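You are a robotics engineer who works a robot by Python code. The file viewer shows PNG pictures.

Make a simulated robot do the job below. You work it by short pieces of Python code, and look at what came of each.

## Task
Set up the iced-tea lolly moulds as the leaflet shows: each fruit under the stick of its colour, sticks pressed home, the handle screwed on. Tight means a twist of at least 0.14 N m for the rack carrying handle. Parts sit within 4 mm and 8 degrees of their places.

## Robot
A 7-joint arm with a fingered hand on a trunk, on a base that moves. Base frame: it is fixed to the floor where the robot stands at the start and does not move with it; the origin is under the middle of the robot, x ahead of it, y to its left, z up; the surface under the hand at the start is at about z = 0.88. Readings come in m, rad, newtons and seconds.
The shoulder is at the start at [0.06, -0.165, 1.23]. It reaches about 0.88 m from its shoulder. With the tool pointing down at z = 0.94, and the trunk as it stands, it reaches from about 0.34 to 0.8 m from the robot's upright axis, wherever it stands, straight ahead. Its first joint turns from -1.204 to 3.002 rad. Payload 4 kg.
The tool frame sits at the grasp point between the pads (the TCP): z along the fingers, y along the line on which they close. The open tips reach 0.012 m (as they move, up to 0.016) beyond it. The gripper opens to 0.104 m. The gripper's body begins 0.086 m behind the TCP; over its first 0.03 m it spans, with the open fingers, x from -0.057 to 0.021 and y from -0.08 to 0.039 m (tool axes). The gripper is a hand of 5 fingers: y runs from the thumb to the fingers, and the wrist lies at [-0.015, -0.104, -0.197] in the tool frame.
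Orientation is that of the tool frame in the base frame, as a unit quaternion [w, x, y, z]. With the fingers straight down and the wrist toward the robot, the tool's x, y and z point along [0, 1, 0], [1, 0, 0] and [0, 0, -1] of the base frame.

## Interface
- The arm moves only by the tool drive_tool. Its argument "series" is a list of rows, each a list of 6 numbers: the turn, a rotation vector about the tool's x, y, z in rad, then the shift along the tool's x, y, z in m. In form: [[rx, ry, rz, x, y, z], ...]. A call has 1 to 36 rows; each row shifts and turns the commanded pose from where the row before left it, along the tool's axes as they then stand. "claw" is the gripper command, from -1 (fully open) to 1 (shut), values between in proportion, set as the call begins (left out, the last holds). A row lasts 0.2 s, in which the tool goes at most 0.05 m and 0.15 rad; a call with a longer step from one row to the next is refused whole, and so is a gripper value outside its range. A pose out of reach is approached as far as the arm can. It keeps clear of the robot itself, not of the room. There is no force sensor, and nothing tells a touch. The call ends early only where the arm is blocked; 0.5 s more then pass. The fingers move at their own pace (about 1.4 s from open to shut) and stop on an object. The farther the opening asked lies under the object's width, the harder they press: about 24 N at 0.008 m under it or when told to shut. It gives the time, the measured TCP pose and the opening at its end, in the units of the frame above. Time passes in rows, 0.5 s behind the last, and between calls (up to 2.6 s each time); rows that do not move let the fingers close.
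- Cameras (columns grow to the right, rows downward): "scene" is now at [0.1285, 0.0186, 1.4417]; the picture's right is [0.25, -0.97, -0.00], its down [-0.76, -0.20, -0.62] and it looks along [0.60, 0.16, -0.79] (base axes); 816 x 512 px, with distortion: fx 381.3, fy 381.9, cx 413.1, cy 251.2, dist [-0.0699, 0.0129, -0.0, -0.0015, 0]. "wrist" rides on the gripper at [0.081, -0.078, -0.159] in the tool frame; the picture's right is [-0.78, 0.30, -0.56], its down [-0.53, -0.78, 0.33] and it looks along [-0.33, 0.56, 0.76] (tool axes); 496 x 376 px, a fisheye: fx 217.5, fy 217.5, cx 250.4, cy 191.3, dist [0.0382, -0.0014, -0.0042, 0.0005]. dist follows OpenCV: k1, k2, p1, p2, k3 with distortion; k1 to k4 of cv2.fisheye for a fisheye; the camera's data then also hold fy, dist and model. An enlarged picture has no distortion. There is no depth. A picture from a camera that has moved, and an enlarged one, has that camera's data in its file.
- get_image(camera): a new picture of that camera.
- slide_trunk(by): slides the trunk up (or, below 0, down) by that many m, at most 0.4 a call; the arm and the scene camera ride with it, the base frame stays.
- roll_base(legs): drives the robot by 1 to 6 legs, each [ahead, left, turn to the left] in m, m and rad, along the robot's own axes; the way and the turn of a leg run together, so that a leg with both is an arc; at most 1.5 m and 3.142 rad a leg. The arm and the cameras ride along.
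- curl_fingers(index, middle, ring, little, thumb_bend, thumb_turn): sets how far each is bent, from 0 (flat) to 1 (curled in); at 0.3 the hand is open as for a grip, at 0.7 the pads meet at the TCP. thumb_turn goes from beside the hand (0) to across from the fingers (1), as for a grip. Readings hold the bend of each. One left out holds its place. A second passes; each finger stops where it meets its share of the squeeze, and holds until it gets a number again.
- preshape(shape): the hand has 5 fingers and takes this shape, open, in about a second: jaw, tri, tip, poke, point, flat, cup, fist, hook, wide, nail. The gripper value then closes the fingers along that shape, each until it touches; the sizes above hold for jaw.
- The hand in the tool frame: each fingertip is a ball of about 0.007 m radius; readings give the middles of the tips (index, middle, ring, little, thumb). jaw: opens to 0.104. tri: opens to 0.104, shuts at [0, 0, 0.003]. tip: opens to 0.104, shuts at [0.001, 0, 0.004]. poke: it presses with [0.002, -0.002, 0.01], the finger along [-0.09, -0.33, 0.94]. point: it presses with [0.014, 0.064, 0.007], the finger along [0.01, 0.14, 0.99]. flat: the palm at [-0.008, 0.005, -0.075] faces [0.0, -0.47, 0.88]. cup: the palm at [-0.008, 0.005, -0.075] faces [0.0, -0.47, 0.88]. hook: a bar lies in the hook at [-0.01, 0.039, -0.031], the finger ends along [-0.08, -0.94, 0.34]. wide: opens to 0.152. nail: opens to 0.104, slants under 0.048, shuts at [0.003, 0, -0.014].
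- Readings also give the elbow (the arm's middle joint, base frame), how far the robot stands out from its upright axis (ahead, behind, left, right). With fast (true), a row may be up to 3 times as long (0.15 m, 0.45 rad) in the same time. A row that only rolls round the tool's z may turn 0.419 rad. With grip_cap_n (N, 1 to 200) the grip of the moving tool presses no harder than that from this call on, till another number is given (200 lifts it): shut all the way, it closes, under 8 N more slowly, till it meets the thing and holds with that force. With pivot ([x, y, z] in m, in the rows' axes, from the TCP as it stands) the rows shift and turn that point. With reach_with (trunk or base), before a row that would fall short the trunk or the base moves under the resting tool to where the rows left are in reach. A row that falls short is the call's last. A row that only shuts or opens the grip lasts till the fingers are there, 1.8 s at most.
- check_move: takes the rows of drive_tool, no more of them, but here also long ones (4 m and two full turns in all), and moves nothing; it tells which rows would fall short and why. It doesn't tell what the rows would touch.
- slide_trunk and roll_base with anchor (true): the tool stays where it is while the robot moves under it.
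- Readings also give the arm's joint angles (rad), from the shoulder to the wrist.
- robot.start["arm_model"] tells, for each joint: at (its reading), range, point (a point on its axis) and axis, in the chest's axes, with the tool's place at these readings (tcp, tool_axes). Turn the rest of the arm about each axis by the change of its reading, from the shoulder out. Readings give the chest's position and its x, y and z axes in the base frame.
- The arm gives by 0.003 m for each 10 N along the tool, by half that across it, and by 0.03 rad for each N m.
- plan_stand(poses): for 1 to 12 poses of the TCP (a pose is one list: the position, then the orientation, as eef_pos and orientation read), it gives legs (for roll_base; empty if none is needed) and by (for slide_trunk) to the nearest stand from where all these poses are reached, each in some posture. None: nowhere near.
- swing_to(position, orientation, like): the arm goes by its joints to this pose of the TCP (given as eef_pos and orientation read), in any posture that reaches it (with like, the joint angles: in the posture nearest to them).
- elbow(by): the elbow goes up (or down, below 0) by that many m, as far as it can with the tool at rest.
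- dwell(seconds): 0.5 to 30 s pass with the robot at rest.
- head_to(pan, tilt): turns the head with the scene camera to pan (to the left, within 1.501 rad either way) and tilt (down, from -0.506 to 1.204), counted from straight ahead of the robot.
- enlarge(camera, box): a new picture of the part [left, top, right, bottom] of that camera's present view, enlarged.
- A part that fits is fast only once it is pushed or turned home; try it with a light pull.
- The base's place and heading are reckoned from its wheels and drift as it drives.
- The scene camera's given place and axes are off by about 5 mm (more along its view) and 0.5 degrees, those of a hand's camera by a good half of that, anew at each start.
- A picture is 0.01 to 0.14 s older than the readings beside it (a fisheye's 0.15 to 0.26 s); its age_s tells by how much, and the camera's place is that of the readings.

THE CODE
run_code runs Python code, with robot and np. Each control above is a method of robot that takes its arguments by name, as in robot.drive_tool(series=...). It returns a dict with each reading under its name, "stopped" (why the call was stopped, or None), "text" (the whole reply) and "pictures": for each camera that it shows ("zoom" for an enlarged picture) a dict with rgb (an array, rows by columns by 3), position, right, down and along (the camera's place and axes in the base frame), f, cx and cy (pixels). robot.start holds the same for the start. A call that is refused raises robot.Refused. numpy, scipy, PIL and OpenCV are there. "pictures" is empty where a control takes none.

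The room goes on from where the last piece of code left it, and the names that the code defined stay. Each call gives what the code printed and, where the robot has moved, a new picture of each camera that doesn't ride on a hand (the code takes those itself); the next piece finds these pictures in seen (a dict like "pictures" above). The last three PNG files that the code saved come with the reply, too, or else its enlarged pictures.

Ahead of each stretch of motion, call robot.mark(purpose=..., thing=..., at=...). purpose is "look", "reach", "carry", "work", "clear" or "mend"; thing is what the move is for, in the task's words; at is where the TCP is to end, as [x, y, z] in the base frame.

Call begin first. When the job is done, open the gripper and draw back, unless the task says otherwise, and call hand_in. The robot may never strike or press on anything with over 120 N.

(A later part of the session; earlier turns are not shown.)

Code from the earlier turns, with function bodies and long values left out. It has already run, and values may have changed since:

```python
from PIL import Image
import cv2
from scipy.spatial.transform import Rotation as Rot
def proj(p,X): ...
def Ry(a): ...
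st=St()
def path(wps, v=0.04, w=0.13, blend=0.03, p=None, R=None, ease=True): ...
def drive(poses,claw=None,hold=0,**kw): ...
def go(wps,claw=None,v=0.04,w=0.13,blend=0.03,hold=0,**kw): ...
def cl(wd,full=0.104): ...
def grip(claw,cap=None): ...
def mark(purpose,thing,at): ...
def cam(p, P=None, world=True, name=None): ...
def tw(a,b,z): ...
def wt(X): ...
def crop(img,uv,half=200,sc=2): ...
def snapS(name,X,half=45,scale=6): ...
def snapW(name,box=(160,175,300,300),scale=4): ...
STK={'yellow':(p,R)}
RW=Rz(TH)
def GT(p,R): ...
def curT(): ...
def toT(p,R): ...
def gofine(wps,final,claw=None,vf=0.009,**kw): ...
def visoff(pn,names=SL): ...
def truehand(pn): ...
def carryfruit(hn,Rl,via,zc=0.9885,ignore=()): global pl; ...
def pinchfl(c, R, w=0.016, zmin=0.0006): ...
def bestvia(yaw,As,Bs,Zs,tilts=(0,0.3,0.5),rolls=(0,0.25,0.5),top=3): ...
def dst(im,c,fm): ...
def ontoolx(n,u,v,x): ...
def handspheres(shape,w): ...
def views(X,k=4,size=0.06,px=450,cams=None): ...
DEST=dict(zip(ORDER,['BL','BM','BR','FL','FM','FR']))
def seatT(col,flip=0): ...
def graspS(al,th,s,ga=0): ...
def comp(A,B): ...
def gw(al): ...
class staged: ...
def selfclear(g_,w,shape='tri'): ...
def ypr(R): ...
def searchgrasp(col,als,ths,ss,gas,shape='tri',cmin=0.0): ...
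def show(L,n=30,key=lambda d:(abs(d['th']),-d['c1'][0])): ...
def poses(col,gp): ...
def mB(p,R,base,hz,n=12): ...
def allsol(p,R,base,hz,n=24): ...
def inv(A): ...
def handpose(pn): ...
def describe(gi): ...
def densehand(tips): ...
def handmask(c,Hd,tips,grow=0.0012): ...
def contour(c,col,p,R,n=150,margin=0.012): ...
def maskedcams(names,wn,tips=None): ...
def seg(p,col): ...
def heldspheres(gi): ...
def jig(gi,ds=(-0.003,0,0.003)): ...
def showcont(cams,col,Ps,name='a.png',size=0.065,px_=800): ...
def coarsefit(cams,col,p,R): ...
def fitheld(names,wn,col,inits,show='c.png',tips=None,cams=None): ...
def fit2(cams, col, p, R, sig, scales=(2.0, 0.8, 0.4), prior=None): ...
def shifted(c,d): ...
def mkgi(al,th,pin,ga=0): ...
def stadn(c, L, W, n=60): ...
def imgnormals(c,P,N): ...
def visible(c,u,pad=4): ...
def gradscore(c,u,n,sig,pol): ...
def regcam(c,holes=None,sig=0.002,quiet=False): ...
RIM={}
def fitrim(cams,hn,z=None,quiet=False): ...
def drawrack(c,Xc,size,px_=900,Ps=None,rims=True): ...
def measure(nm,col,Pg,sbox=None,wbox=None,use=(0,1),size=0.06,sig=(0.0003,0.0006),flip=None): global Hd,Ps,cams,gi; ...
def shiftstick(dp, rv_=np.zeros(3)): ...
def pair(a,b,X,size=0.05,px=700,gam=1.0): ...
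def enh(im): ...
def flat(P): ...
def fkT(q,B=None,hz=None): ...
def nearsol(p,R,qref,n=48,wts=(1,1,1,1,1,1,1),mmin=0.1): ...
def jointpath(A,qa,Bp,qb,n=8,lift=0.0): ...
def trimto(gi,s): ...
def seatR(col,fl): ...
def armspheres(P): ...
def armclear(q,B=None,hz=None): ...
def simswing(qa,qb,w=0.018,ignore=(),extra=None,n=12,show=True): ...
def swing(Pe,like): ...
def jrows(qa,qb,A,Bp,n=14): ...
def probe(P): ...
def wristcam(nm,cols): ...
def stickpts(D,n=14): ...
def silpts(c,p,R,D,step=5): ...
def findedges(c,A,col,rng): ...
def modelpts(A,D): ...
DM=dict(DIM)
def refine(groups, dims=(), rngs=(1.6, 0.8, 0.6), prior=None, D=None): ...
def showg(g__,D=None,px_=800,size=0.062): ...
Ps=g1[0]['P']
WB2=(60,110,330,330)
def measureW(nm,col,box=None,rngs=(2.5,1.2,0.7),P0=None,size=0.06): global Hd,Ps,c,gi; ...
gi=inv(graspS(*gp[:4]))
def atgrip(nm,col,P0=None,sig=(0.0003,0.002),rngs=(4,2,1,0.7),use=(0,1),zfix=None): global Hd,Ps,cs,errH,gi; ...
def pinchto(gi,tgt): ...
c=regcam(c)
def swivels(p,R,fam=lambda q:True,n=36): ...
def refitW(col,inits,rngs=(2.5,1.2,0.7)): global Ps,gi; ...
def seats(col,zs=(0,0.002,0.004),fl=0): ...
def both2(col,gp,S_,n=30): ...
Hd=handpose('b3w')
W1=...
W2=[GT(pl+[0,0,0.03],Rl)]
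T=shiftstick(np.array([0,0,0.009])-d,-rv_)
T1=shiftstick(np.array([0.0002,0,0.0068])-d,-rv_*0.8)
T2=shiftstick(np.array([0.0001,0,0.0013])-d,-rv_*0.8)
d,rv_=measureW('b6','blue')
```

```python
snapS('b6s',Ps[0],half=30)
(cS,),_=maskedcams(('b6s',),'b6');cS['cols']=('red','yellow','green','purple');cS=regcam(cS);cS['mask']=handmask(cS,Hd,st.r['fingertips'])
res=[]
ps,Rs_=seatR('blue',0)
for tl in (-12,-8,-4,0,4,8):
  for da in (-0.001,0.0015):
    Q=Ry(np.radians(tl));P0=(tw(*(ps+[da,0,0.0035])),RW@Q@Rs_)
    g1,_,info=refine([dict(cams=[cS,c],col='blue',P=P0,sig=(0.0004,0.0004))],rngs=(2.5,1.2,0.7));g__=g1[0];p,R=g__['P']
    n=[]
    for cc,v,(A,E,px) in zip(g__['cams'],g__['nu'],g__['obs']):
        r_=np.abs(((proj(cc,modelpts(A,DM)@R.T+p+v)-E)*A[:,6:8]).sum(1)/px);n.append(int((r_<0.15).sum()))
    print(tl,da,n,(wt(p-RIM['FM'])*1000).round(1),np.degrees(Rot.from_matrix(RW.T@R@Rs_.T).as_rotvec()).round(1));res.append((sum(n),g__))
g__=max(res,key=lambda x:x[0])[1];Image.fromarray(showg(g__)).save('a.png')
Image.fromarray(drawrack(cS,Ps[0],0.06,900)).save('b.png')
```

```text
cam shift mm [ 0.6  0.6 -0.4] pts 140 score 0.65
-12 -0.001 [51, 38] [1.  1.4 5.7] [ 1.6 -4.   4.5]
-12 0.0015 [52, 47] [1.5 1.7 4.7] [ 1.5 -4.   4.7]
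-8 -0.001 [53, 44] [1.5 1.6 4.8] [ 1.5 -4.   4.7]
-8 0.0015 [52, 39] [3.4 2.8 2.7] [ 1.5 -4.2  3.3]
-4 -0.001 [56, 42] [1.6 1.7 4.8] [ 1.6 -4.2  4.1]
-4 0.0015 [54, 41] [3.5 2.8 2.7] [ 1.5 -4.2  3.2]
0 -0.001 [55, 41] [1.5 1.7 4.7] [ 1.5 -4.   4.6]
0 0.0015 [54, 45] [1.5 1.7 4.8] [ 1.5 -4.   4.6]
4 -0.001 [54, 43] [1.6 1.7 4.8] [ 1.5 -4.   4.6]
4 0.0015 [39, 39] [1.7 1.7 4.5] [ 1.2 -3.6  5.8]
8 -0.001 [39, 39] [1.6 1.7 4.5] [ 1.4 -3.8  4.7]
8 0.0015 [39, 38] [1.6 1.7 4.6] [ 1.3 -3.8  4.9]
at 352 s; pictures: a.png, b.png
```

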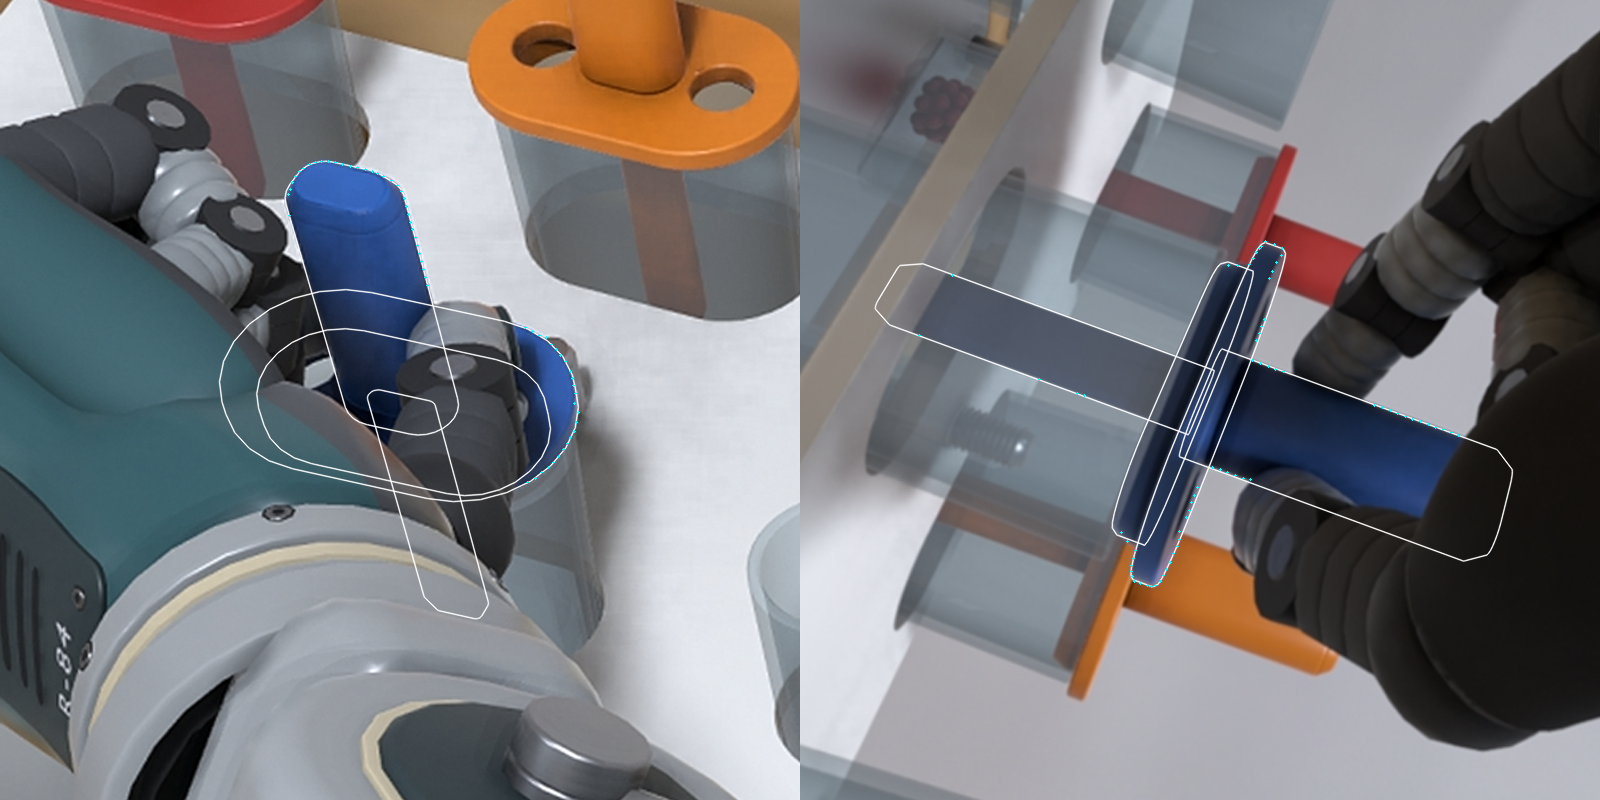

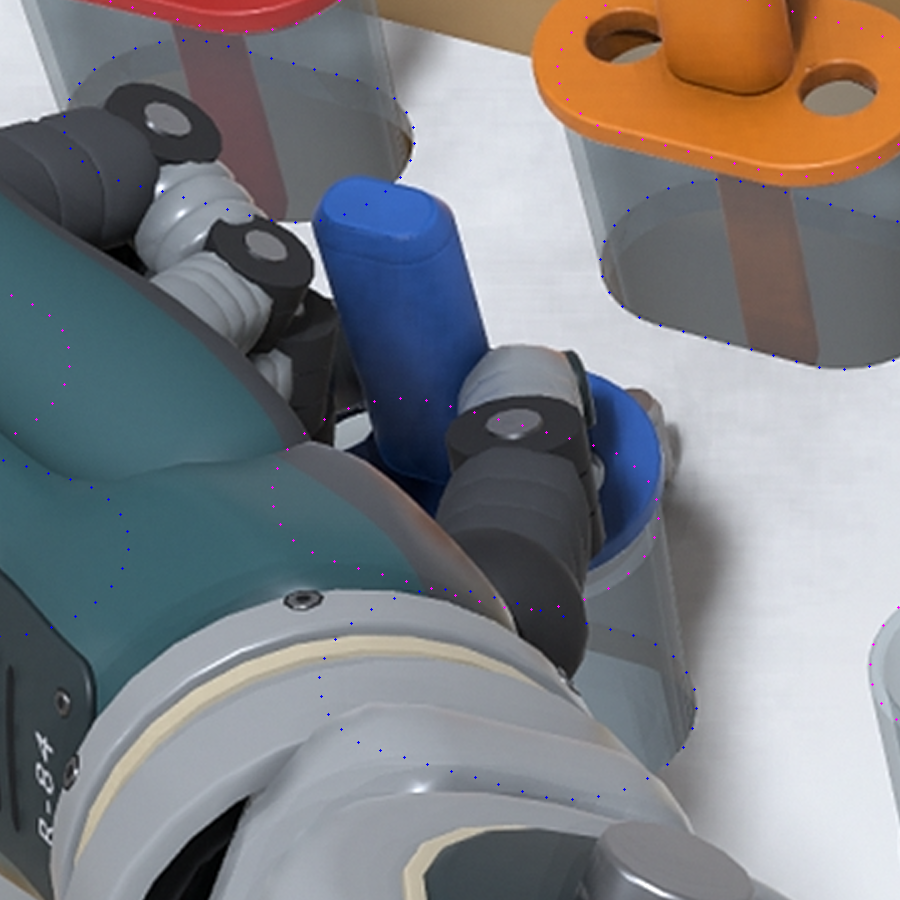

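```python
def measure2(nm,col,inits=None,show=True,sig=(0.0004,0.0004)):
    global c,cS,Hd,gi,Ps
    snapW(nm,WB2,3.5);cols=tuple(k for k in ('red','yellow','green','purple') if k!=col);c,Hd=wristcam(nm,cols)
    P0=comp(Hd,gi);snapS(nm+'s',P0[0],half=30)
    (cS,),_=maskedcams((nm+'s',),nm);cS['cols']=cols;cS=regcam(cS);cS['mask']=handmask(cS,Hd,st.r['fingertips'])
    res=[];Rs=min((seatT(col,f)[1] for f in (0,1)),key=lambda S_:Rot.from_matrix(RW.T@P0[1]@S_.T).magnitude())
    for P_ in [P0,(P0[0],RW@Rs),(np.r_[RIM[DEST[col]][:2],P0[0][2]],RW@Rs)]+list(inits or []):
        g1,_,info=refine([dict(cams=[cS,c],col=col,P=P_,sig=sig)],rngs=(2.5,1.2,0.7));g__=g1[0];p,R=g__['P'];n=[]
        for cc,v,(A,E,px) in zip(g__['cams'],g__['nu'],g__['obs']):
            n.append(int((np.abs(((proj(cc,modelpts(A,DM)@R.T+p+v)-E)*A[:,6:8]).sum(1)/px)<0.15).sum()) if len(A) else 0)
        print('  ',n,(wt(p-RIM[DEST[col]])*1000).round(1),np.degrees(Rot.from_matrix(RW.T@R@Rs.T).as_rotvec()).round(1));res.append((sum(n),g__))
    g__=max(res,key=lambda x:x[0])[1];Ps=g__['P'];gi=comp(inv(Hd),(Ps[0]+g__['nu'][1],Ps[1]))
    d=wt(Ps[0]-RIM[DEST[col]]);rv_=Rot.from_matrix(RW.T@Ps[1]@Rs.T).as_rotvec()
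    print('stick minus rim mm',(d*1000).round(1),'rot deg',np.degrees(rv_).round(1),'|',describe(gi));print('hand true-cmd',((wt(Hd[0])-curT()[0])*1000).round(1),'tips',np.array(st.r['fingertips'])[[0,4]].tolist())
    Image.fromarray(showg(g__,size=0.055)).save('a.png');return d,rv_
Ps=g__['P'];gi=comp(inv(Hd),(Ps[0]+g__['nu'][1],Ps[1]))
T=shiftstick(np.array([-0.0015,-0.0006,0.0052]),np.radians([0,2.0,-1.0]))
r=go([T],v=0.003,w=0.02)
d,rv_=measure2('b7','blue')
```

```text
t 352.5 pos [0.5785 0.4812 1.0031] err mm [-0.9  0.2 -0.5] rot [ 0.002 -0.007 -0.001] w 0.0133 q [0.353, 0.248, -0.365, 1.44, -0.545, -0.672, -0.353]  
cam shift mm [ 1.8 -0.2  0.1] pts 360 score 0.62
cam shift mm [ 0.3  0.5 -0.2] pts 144 score 0.65
   [49, 75] [1.1 0.9 4.7] [-0.5  1.3  3. ]
   [48, 75] [1.2 1.  4.6] [-0.5  1.3  3. ]
   [49, 74] [1.2 1.  4.6] [-0.5  1.3  2.9]
stick minus rim mm [1.1 0.9 4.7] rot deg [-0.5  1.3  3. ] | al 270.8 th 68.0 skew -2.2 pinch in stick frame mm [  0.2  -1.8 -19.5]
hand true-cmd [-1.   1.3 -0.4] tips [[0.0006, 0.0114, 0.0038], [0.0013, -0.0159, 0.0017]]
at 353 s; pictures: scene, a.png
```

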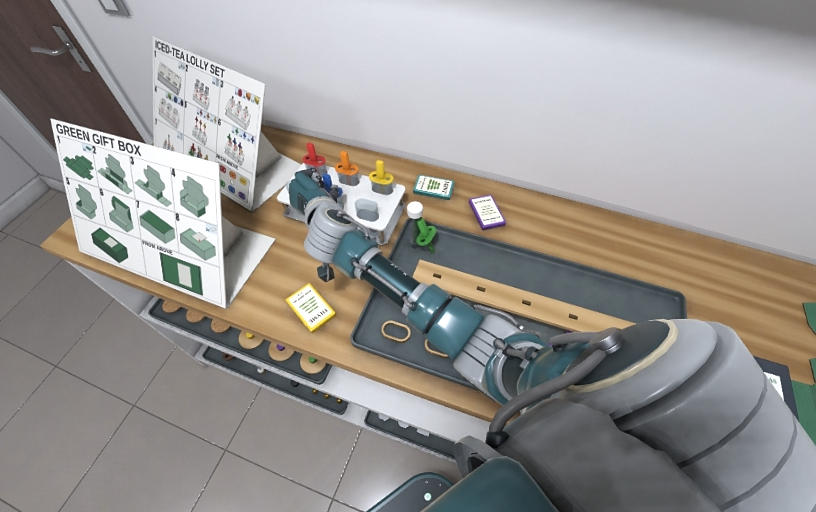

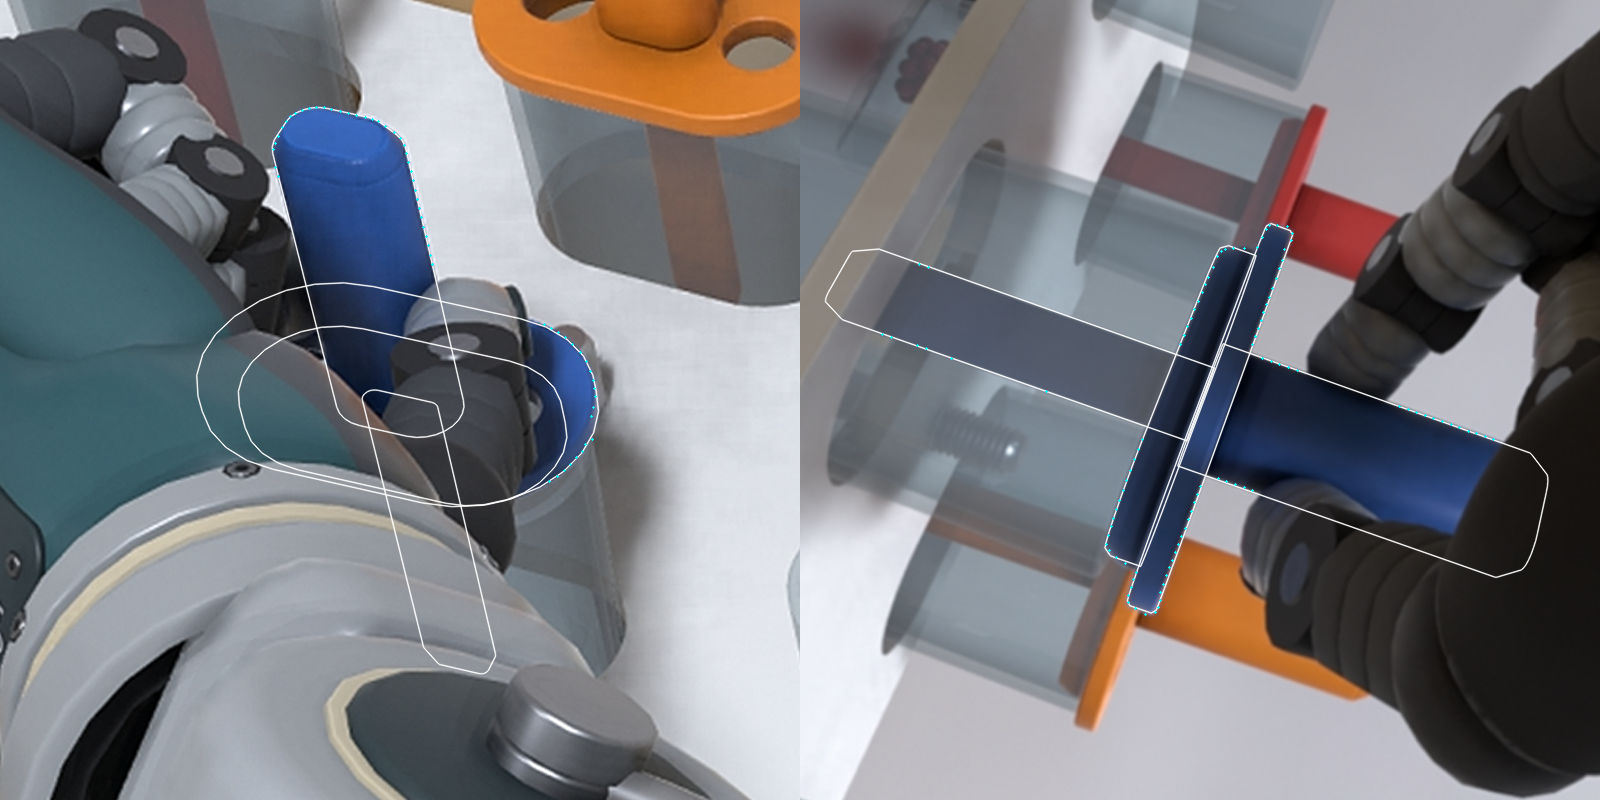

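```python
def stickmask(cc,P):
    m=np.zeros(cc['rgb'].shape[:2],'uint8')
    for Q in stickpts(DM): cv2.fillConvexPoly(m,np.round(cv2.convexHull(proj(cc,Q@P[1].T+P[0]).astype(np.float32))).astype(np.int32),1)
    return m
for cc in (cS,c):
    c2=dict(cc);r_=fitrim([c2],'FM')
r_=fitrim([cS,c],'FM',z=True)
ims=[]
for cc in (cS,c):
    px=cc['f']/((Ps[0]-cc['position'])@cc['along'])/1000;half=int(0.036*px*1000);im,fm=crop(cc['rgb'],proj(cc,Ps[0]-[0,0,0.004])[0],half,400/half)
    im=np.clip((im.astype(float)-40)*1.7,0,255).astype('uint8')
    for L,W in ((0.0518,0.0298),(0.0482,0.0262)):
        for q_ in fm(proj(cc,stadn(RIM['FM'],L,W,40)[0])): cv2.circle(im,(int(round(q_[0])),int(round(q_[1]))),1,(255,0,255),-1)
    ims.append(cv2.resize(im,(800,800)))
Image.fromarray(np.hstack(ims)).save('a.png')
```

```text
FM rim minus hole mm [-0.2  2.5] score 0.62 1
FM rim minus hole mm [ 3.6 -3.2] score 0.72 1
FM rim minus hole mm [ 4.4 -2.  -0.1] score 0.67 2
at 353 s; pictures: a.png
```

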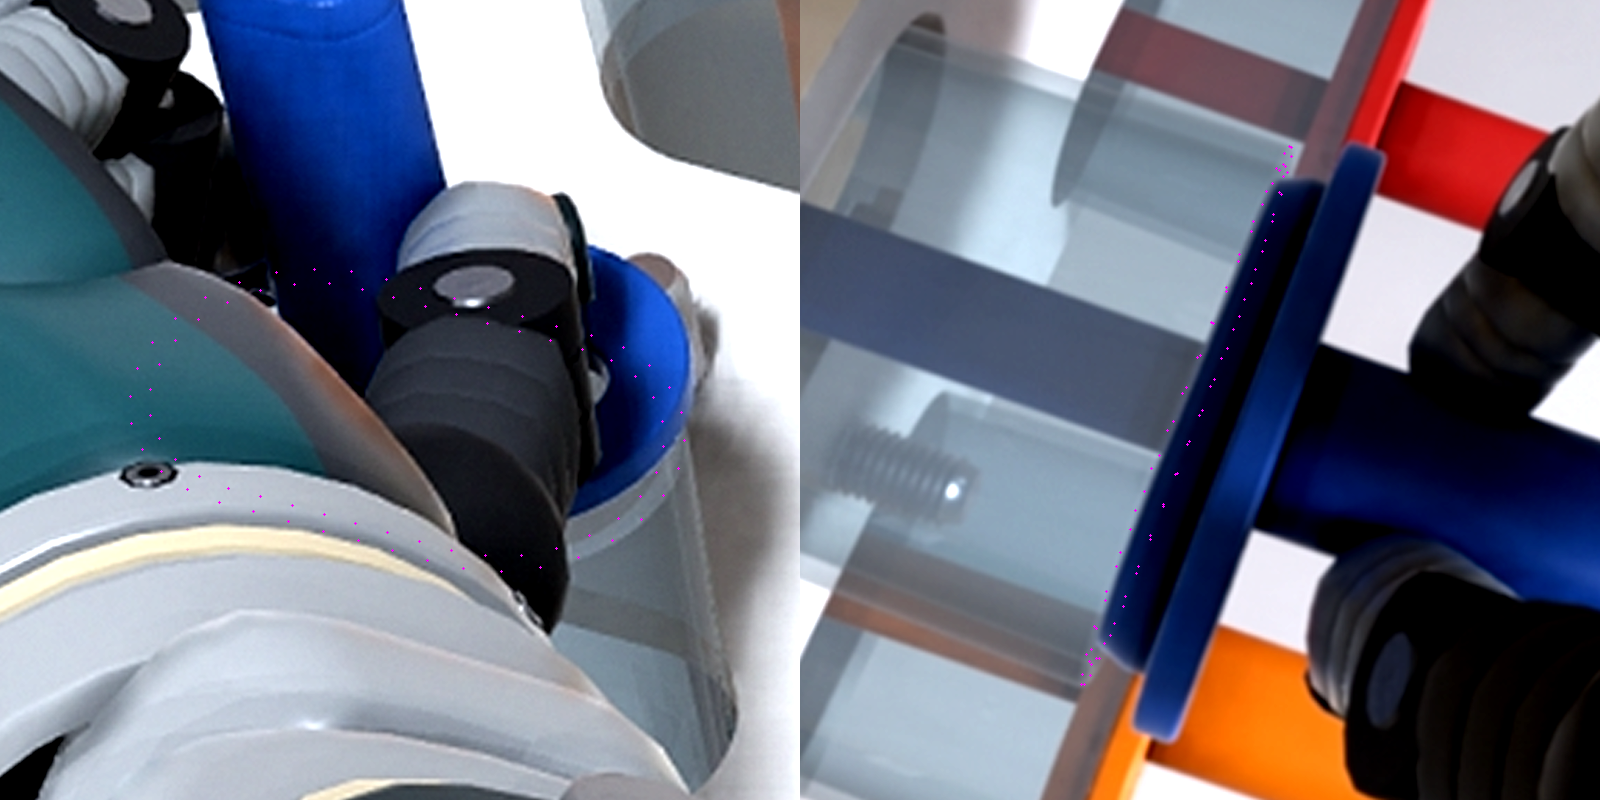

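```python
rc=-rv_*np.array([0.5,0.5,0.75])
T1=shiftstick(np.array([-0.0012,-0.0006,0.0022]),rc);T2=shiftstick(np.array([-0.0012,-0.0006,-0.0036]),rc)
r=drive(path([T1],v=0.002,w=0.025)+[T1]+path([T2],v=0.002,p=T1[0],R=T1[1],ease=False))
d,rv_=measure2('b8','blue')
```

```text
t 354.4 pos [0.5765 0.4801 1.0004] err mm [-1.6 -0.2  0.4] rot [ 0.003 -0.006  0.007] w 0.0133 q [0.346, 0.213, -0.349, 1.422, -0.623, -0.677, -0.312]  
cam shift mm [0.6 0.2 1.7] pts 360 score 0.6
cam shift mm [ 0.2  0.4 -0.1] pts 171 score 0.67
   [54, 54] [-1.6 -0.   2.6] [0.1 0.1 0.9]
   [55, 47] [-1.3  0.2  2.3] [-0.   0.5  1.8]
   [58, 49] [-1.4  0.2  2.3] [0.  0.5 1.8]
stick minus rim mm [-1.6 -0.   2.6] rot deg [0.1 0.1 0.9] | al 270.6 th 67.4 skew -2.0 pinch in stick frame mm [  0.7  -0.6 -19.4]
hand true-cmd [-1.6  1.5  1.2] tips [[0.0006, 0.0114, 0.0038], [0.0013, -0.0159, 0.0017]]
at 354 s; pictures: scene, a.png
```

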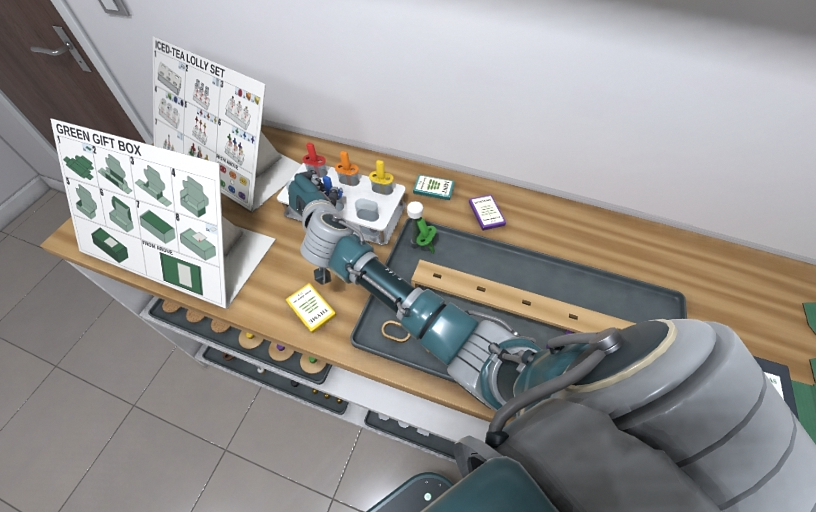

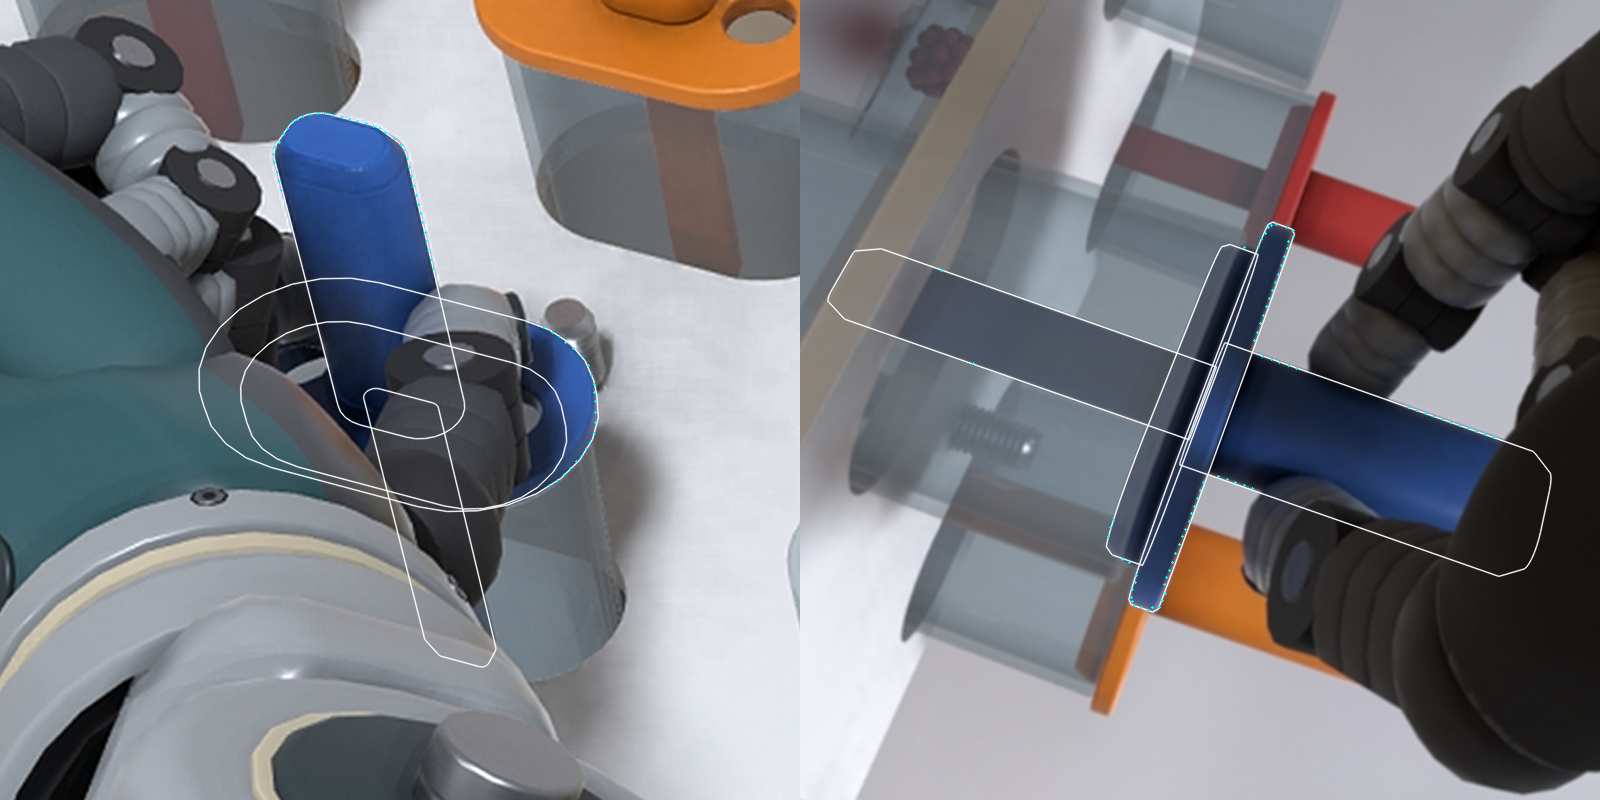

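```python
mark('work','blue stick',shiftstick(np.array([0,0,-0.0026]))[0])
pin=curT()[0]+np.array([0.0006,0,-0.0026]);R0=curT()[1]
r=go([GT(pin+[0,0,-0.0053],R0)],v=0.0025,hold=1)
d,rv_=measure2('b9','blue')
```

```text
t 355.6 pos [0.5763 0.4809 0.9963] err mm [-2.4  0.5  4.2] rot [ 0.009 -0.008  0.006] w 0.0133 q [0.347, 0.204, -0.344, 1.4, -0.649, -0.656, -0.295]  
cam shift mm [-0.8  1.6  0.3] pts 360 score 0.6
cam shift mm [0.2 0.4 0. ] pts 164 score 0.71
   [61, 54] [-0.8  0.6  0.3] [-0.4 -0.3  1.5]
   [62, 53] [-0.8  0.6  0.3] [-0.4 -0.3  1.5]
   [63, 53] [-0.8  0.6  0.3] [-0.4 -0.3  1.5]
stick minus rim mm [-0.8  0.6  0.3] rot deg [-0.4 -0.3  1.5] | al 271.3 th 67.3 skew -2.7 pinch in stick frame mm [  0.6  -1.3 -17.8]
hand true-cmd [-2.3  2.1  4.9] tips [[0.0006, 0.0114, 0.0038], [-0.001, -0.0157, 0.0034]]
at 356 s; pictures: scene, a.png
```

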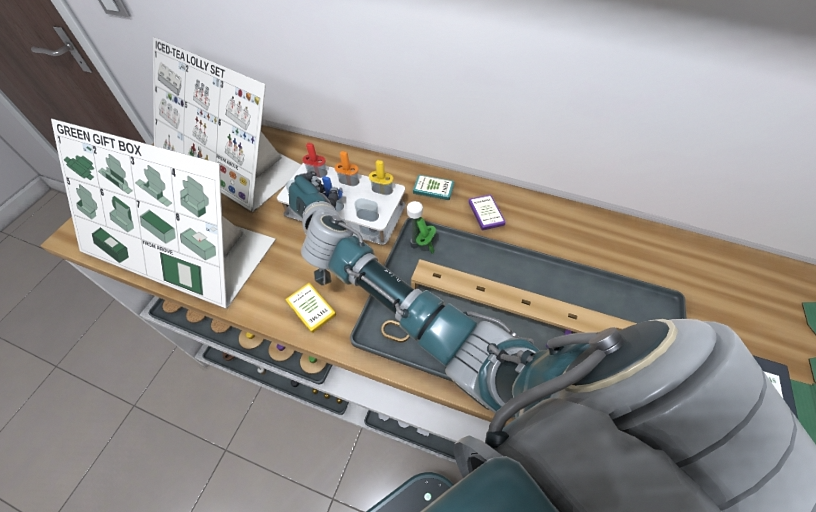

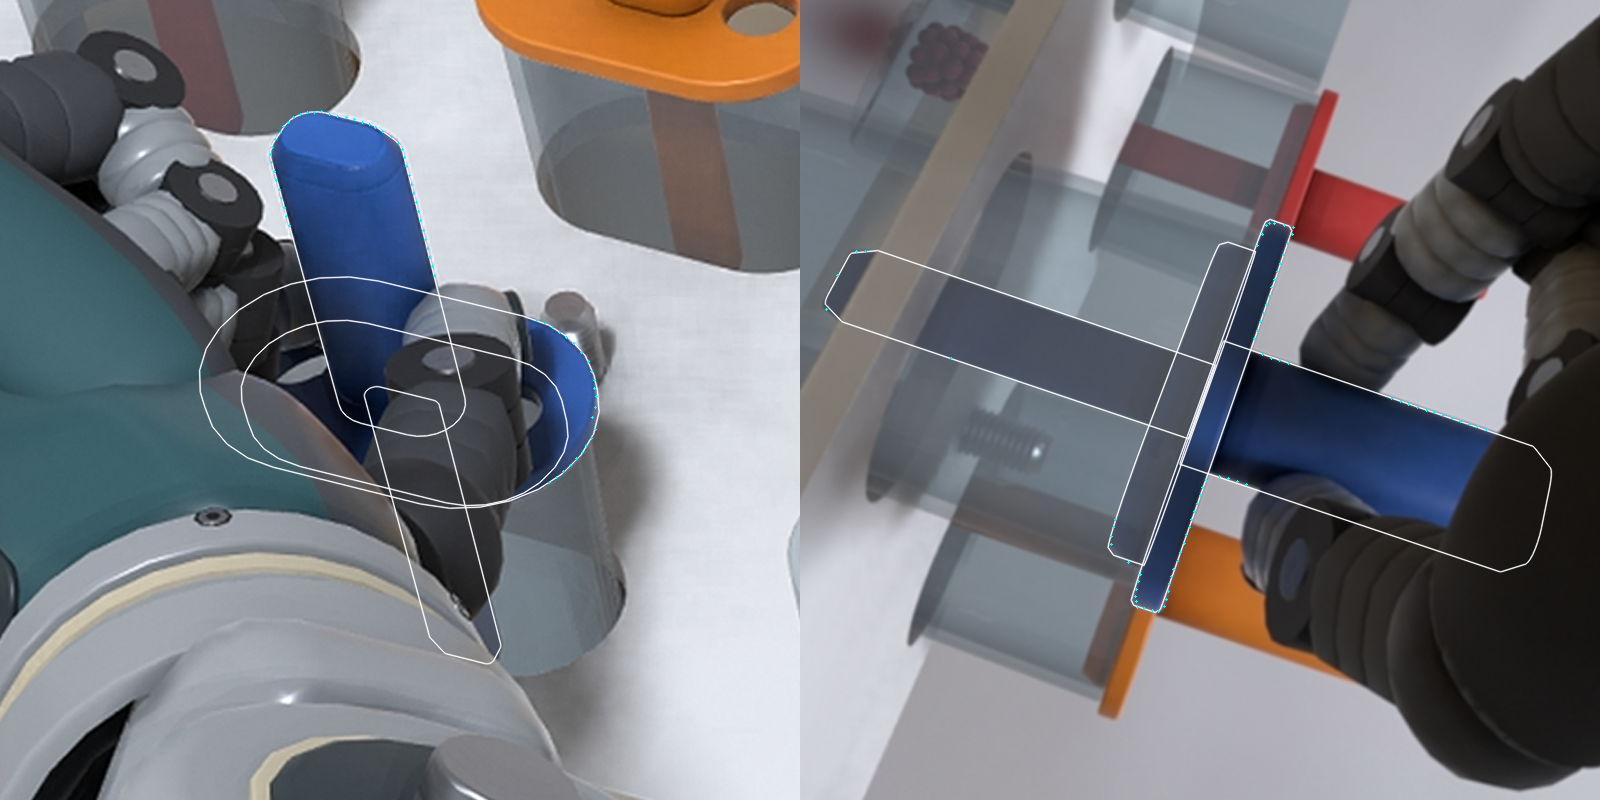

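```python
r=go([GT(pin+[0,0,0.005],R0)],v=0.004)
d,rv_=measure2('b10','blue')
def gapview(cams_,size=0.04):
    ims=[]
    for cc in cams_:
        px=cc['f']/((Ps[0]-cc['position'])@cc['along'])/1000;half=int(size*px*1000);im,fm=crop(cc['rgb'],proj(cc,Ps[0]-[0,0,0.004])[0],half,400/half)
        ims.append(cv2.resize(np.clip((im.astype(float)-20)*1.5,0,255).astype('uint8'),(800,800)))
    Image.fromarray(np.hstack(ims)).save('b.png')
gapview((cS,c))
```

```text
t 356.8 pos [0.5773 0.4819 1.0025] err mm [-1.4  1.5  0.1] rot [ 0.004 -0.004  0.005] w 0.0133 q [0.351, 0.215, -0.349, 1.422, -0.614, -0.679, -0.319]  
cam shift mm [-0.1  0.4  0.4] pts 360 score 0.59
cam shift mm [ 0.4  0.5 -0.2] pts 153 score 0.64
   [57, 58] [-0.1  0.6  4.3] [-0.2  0.3  0.6]
   [57, 55] [-0.1  0.6  4.3] [-0.2  0.3  0.6]
   [54, 51] [-0.   0.7  4.2] [-0.3  0.7  1.4]
stick minus rim mm [-0.1  0.6  4.3] rot deg [-0.2  0.3  0.6] | al 270.3 th 67.5 skew -2.2 pinch in stick frame mm [  0.5  -1.1 -19.4]
hand true-cmd [-1.2  2.2  0.4] tips [[0.0006, 0.0114, 0.0038], [0.0012, -0.0158, 0.002]]
at 357 s; pictures: scene, a.png, b.png
```

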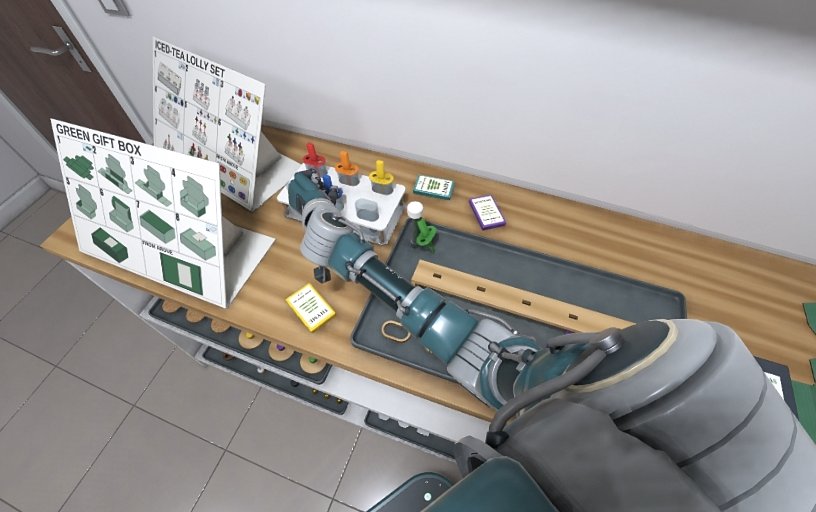

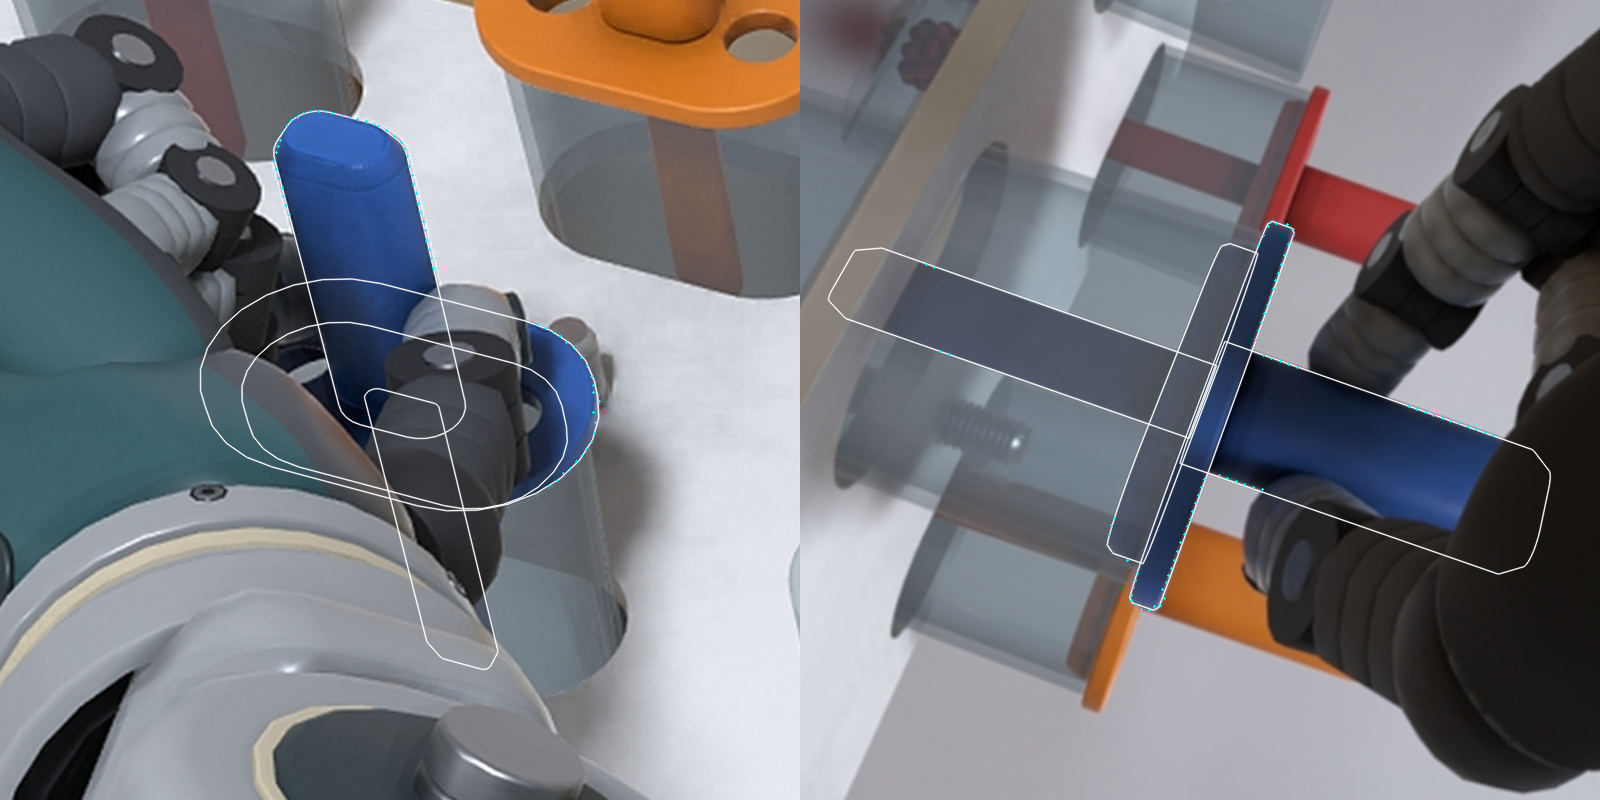

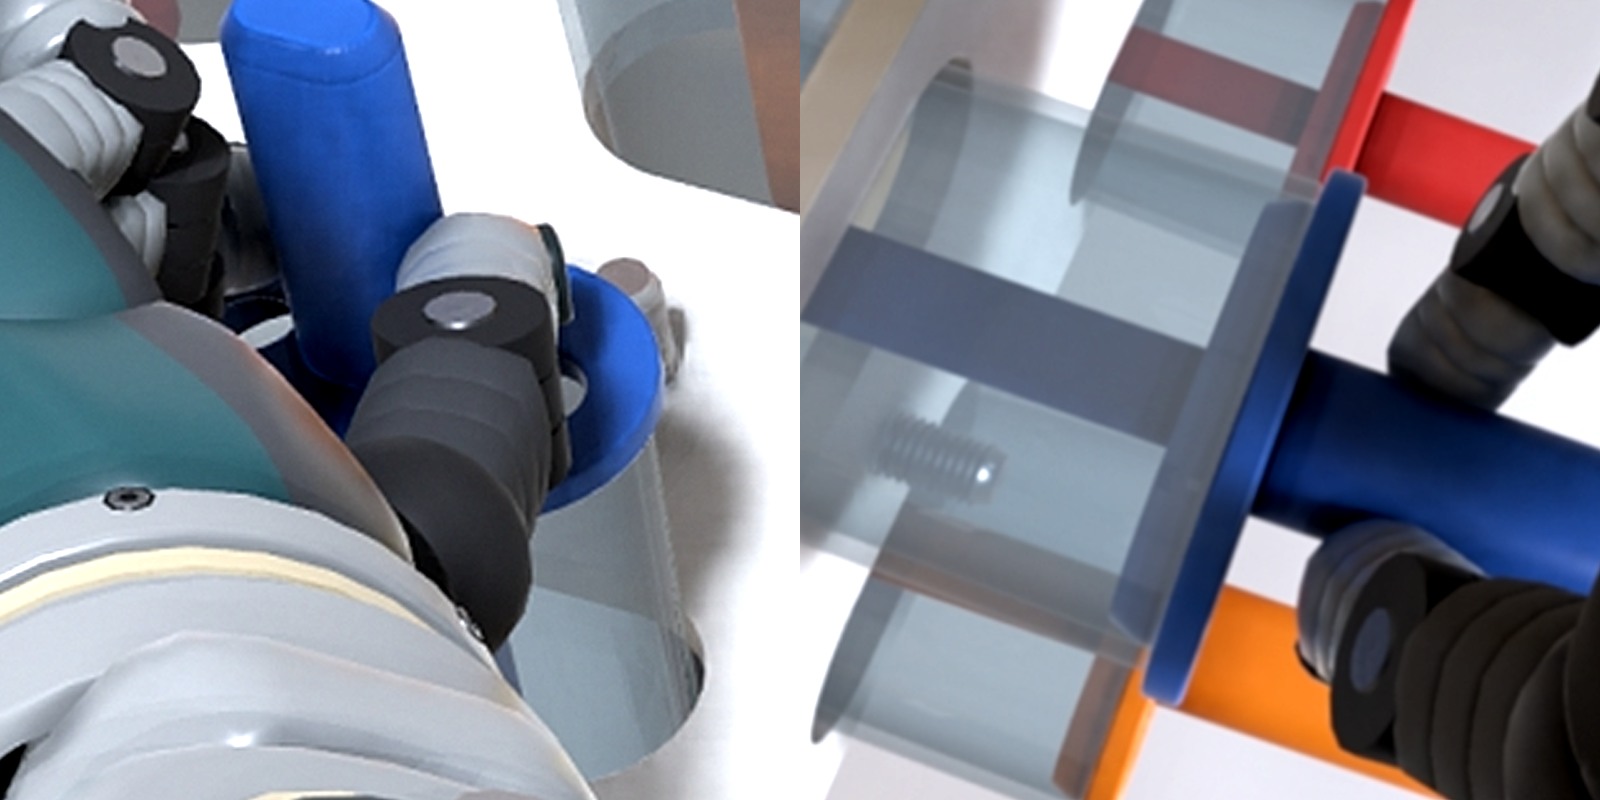

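```python
r=go([GT(pin+[0,-0.0003,-0.001],R0)],v=0.003)
mark('clear','blue stick',GT(pin+[-0.04,0,0.03],R0)[0])
r=grip(cl(0.036),cap=12)
d,rv_=measure2('b11','blue');STK['blue']=Ps
snapW('lf7',(150,20,400,200),4);Image.fromarray(cam('lf7')['rgb']).save('b.png')
```

```text
t 358.0 pos [0.5776 0.4799 0.9976] err mm [-1.1 -0.2  1.2] rot [ 0.003 -0.006  0.007] w 0.0134 q [0.344, 0.213, -0.344, 1.414, -0.63, -0.667, -0.305]  
t 359.7 pos [0.5774 0.4783 0.995 ] err mm [-1.3 -1.8 -1.4] rot [ 0.004 -0.001  0.005] w 0.0387 q [0.344, 0.213, -0.344, 1.412, -0.63, -0.667, -0.305]  
bend [0.56, 0.93, 0.96, 0.97, 0.55, 1.0] tips [[-0.0007, 0.0247, 0.0041], [-0.0087, -0.0037, -0.0469], [-0.0248, -0.0066, -0.0572], [-0.0372, -0.0071, -0.0632], [-0.0001, -0.0263, 0.0035]]
cam shift mm [ 1.5  0.3 -0.6] pts 360 score 0.6
cam shift mm [ 0.2  0.4 -0.1] pts 167 score 0.69
   [42, 82] [0.5 0.2 0.2] [-0.1  0.1 -0.7]
   [42, 83] [0.5 0.1 0.2] [-0.1  0.1 -0.9]
   [42, 80] [0.5 0.2 0.2] [-0.1  0.1 -0.7]
stick minus rim mm [0.5 0.1 0.2] rot deg [-0.1  0.1 -0.9] | al 268.8 th 67.4 skew -2.2 pinch in stick frame mm [ -0.9  -1.2 -17.6]
hand true-cmd [-0.6  0.6  0.5] tips [[-0.0007, 0.0247, 0.0041], [-0.0001, -0.0263, 0.0035]]
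at 360 s; pictures: scene, a.png, b.png
```

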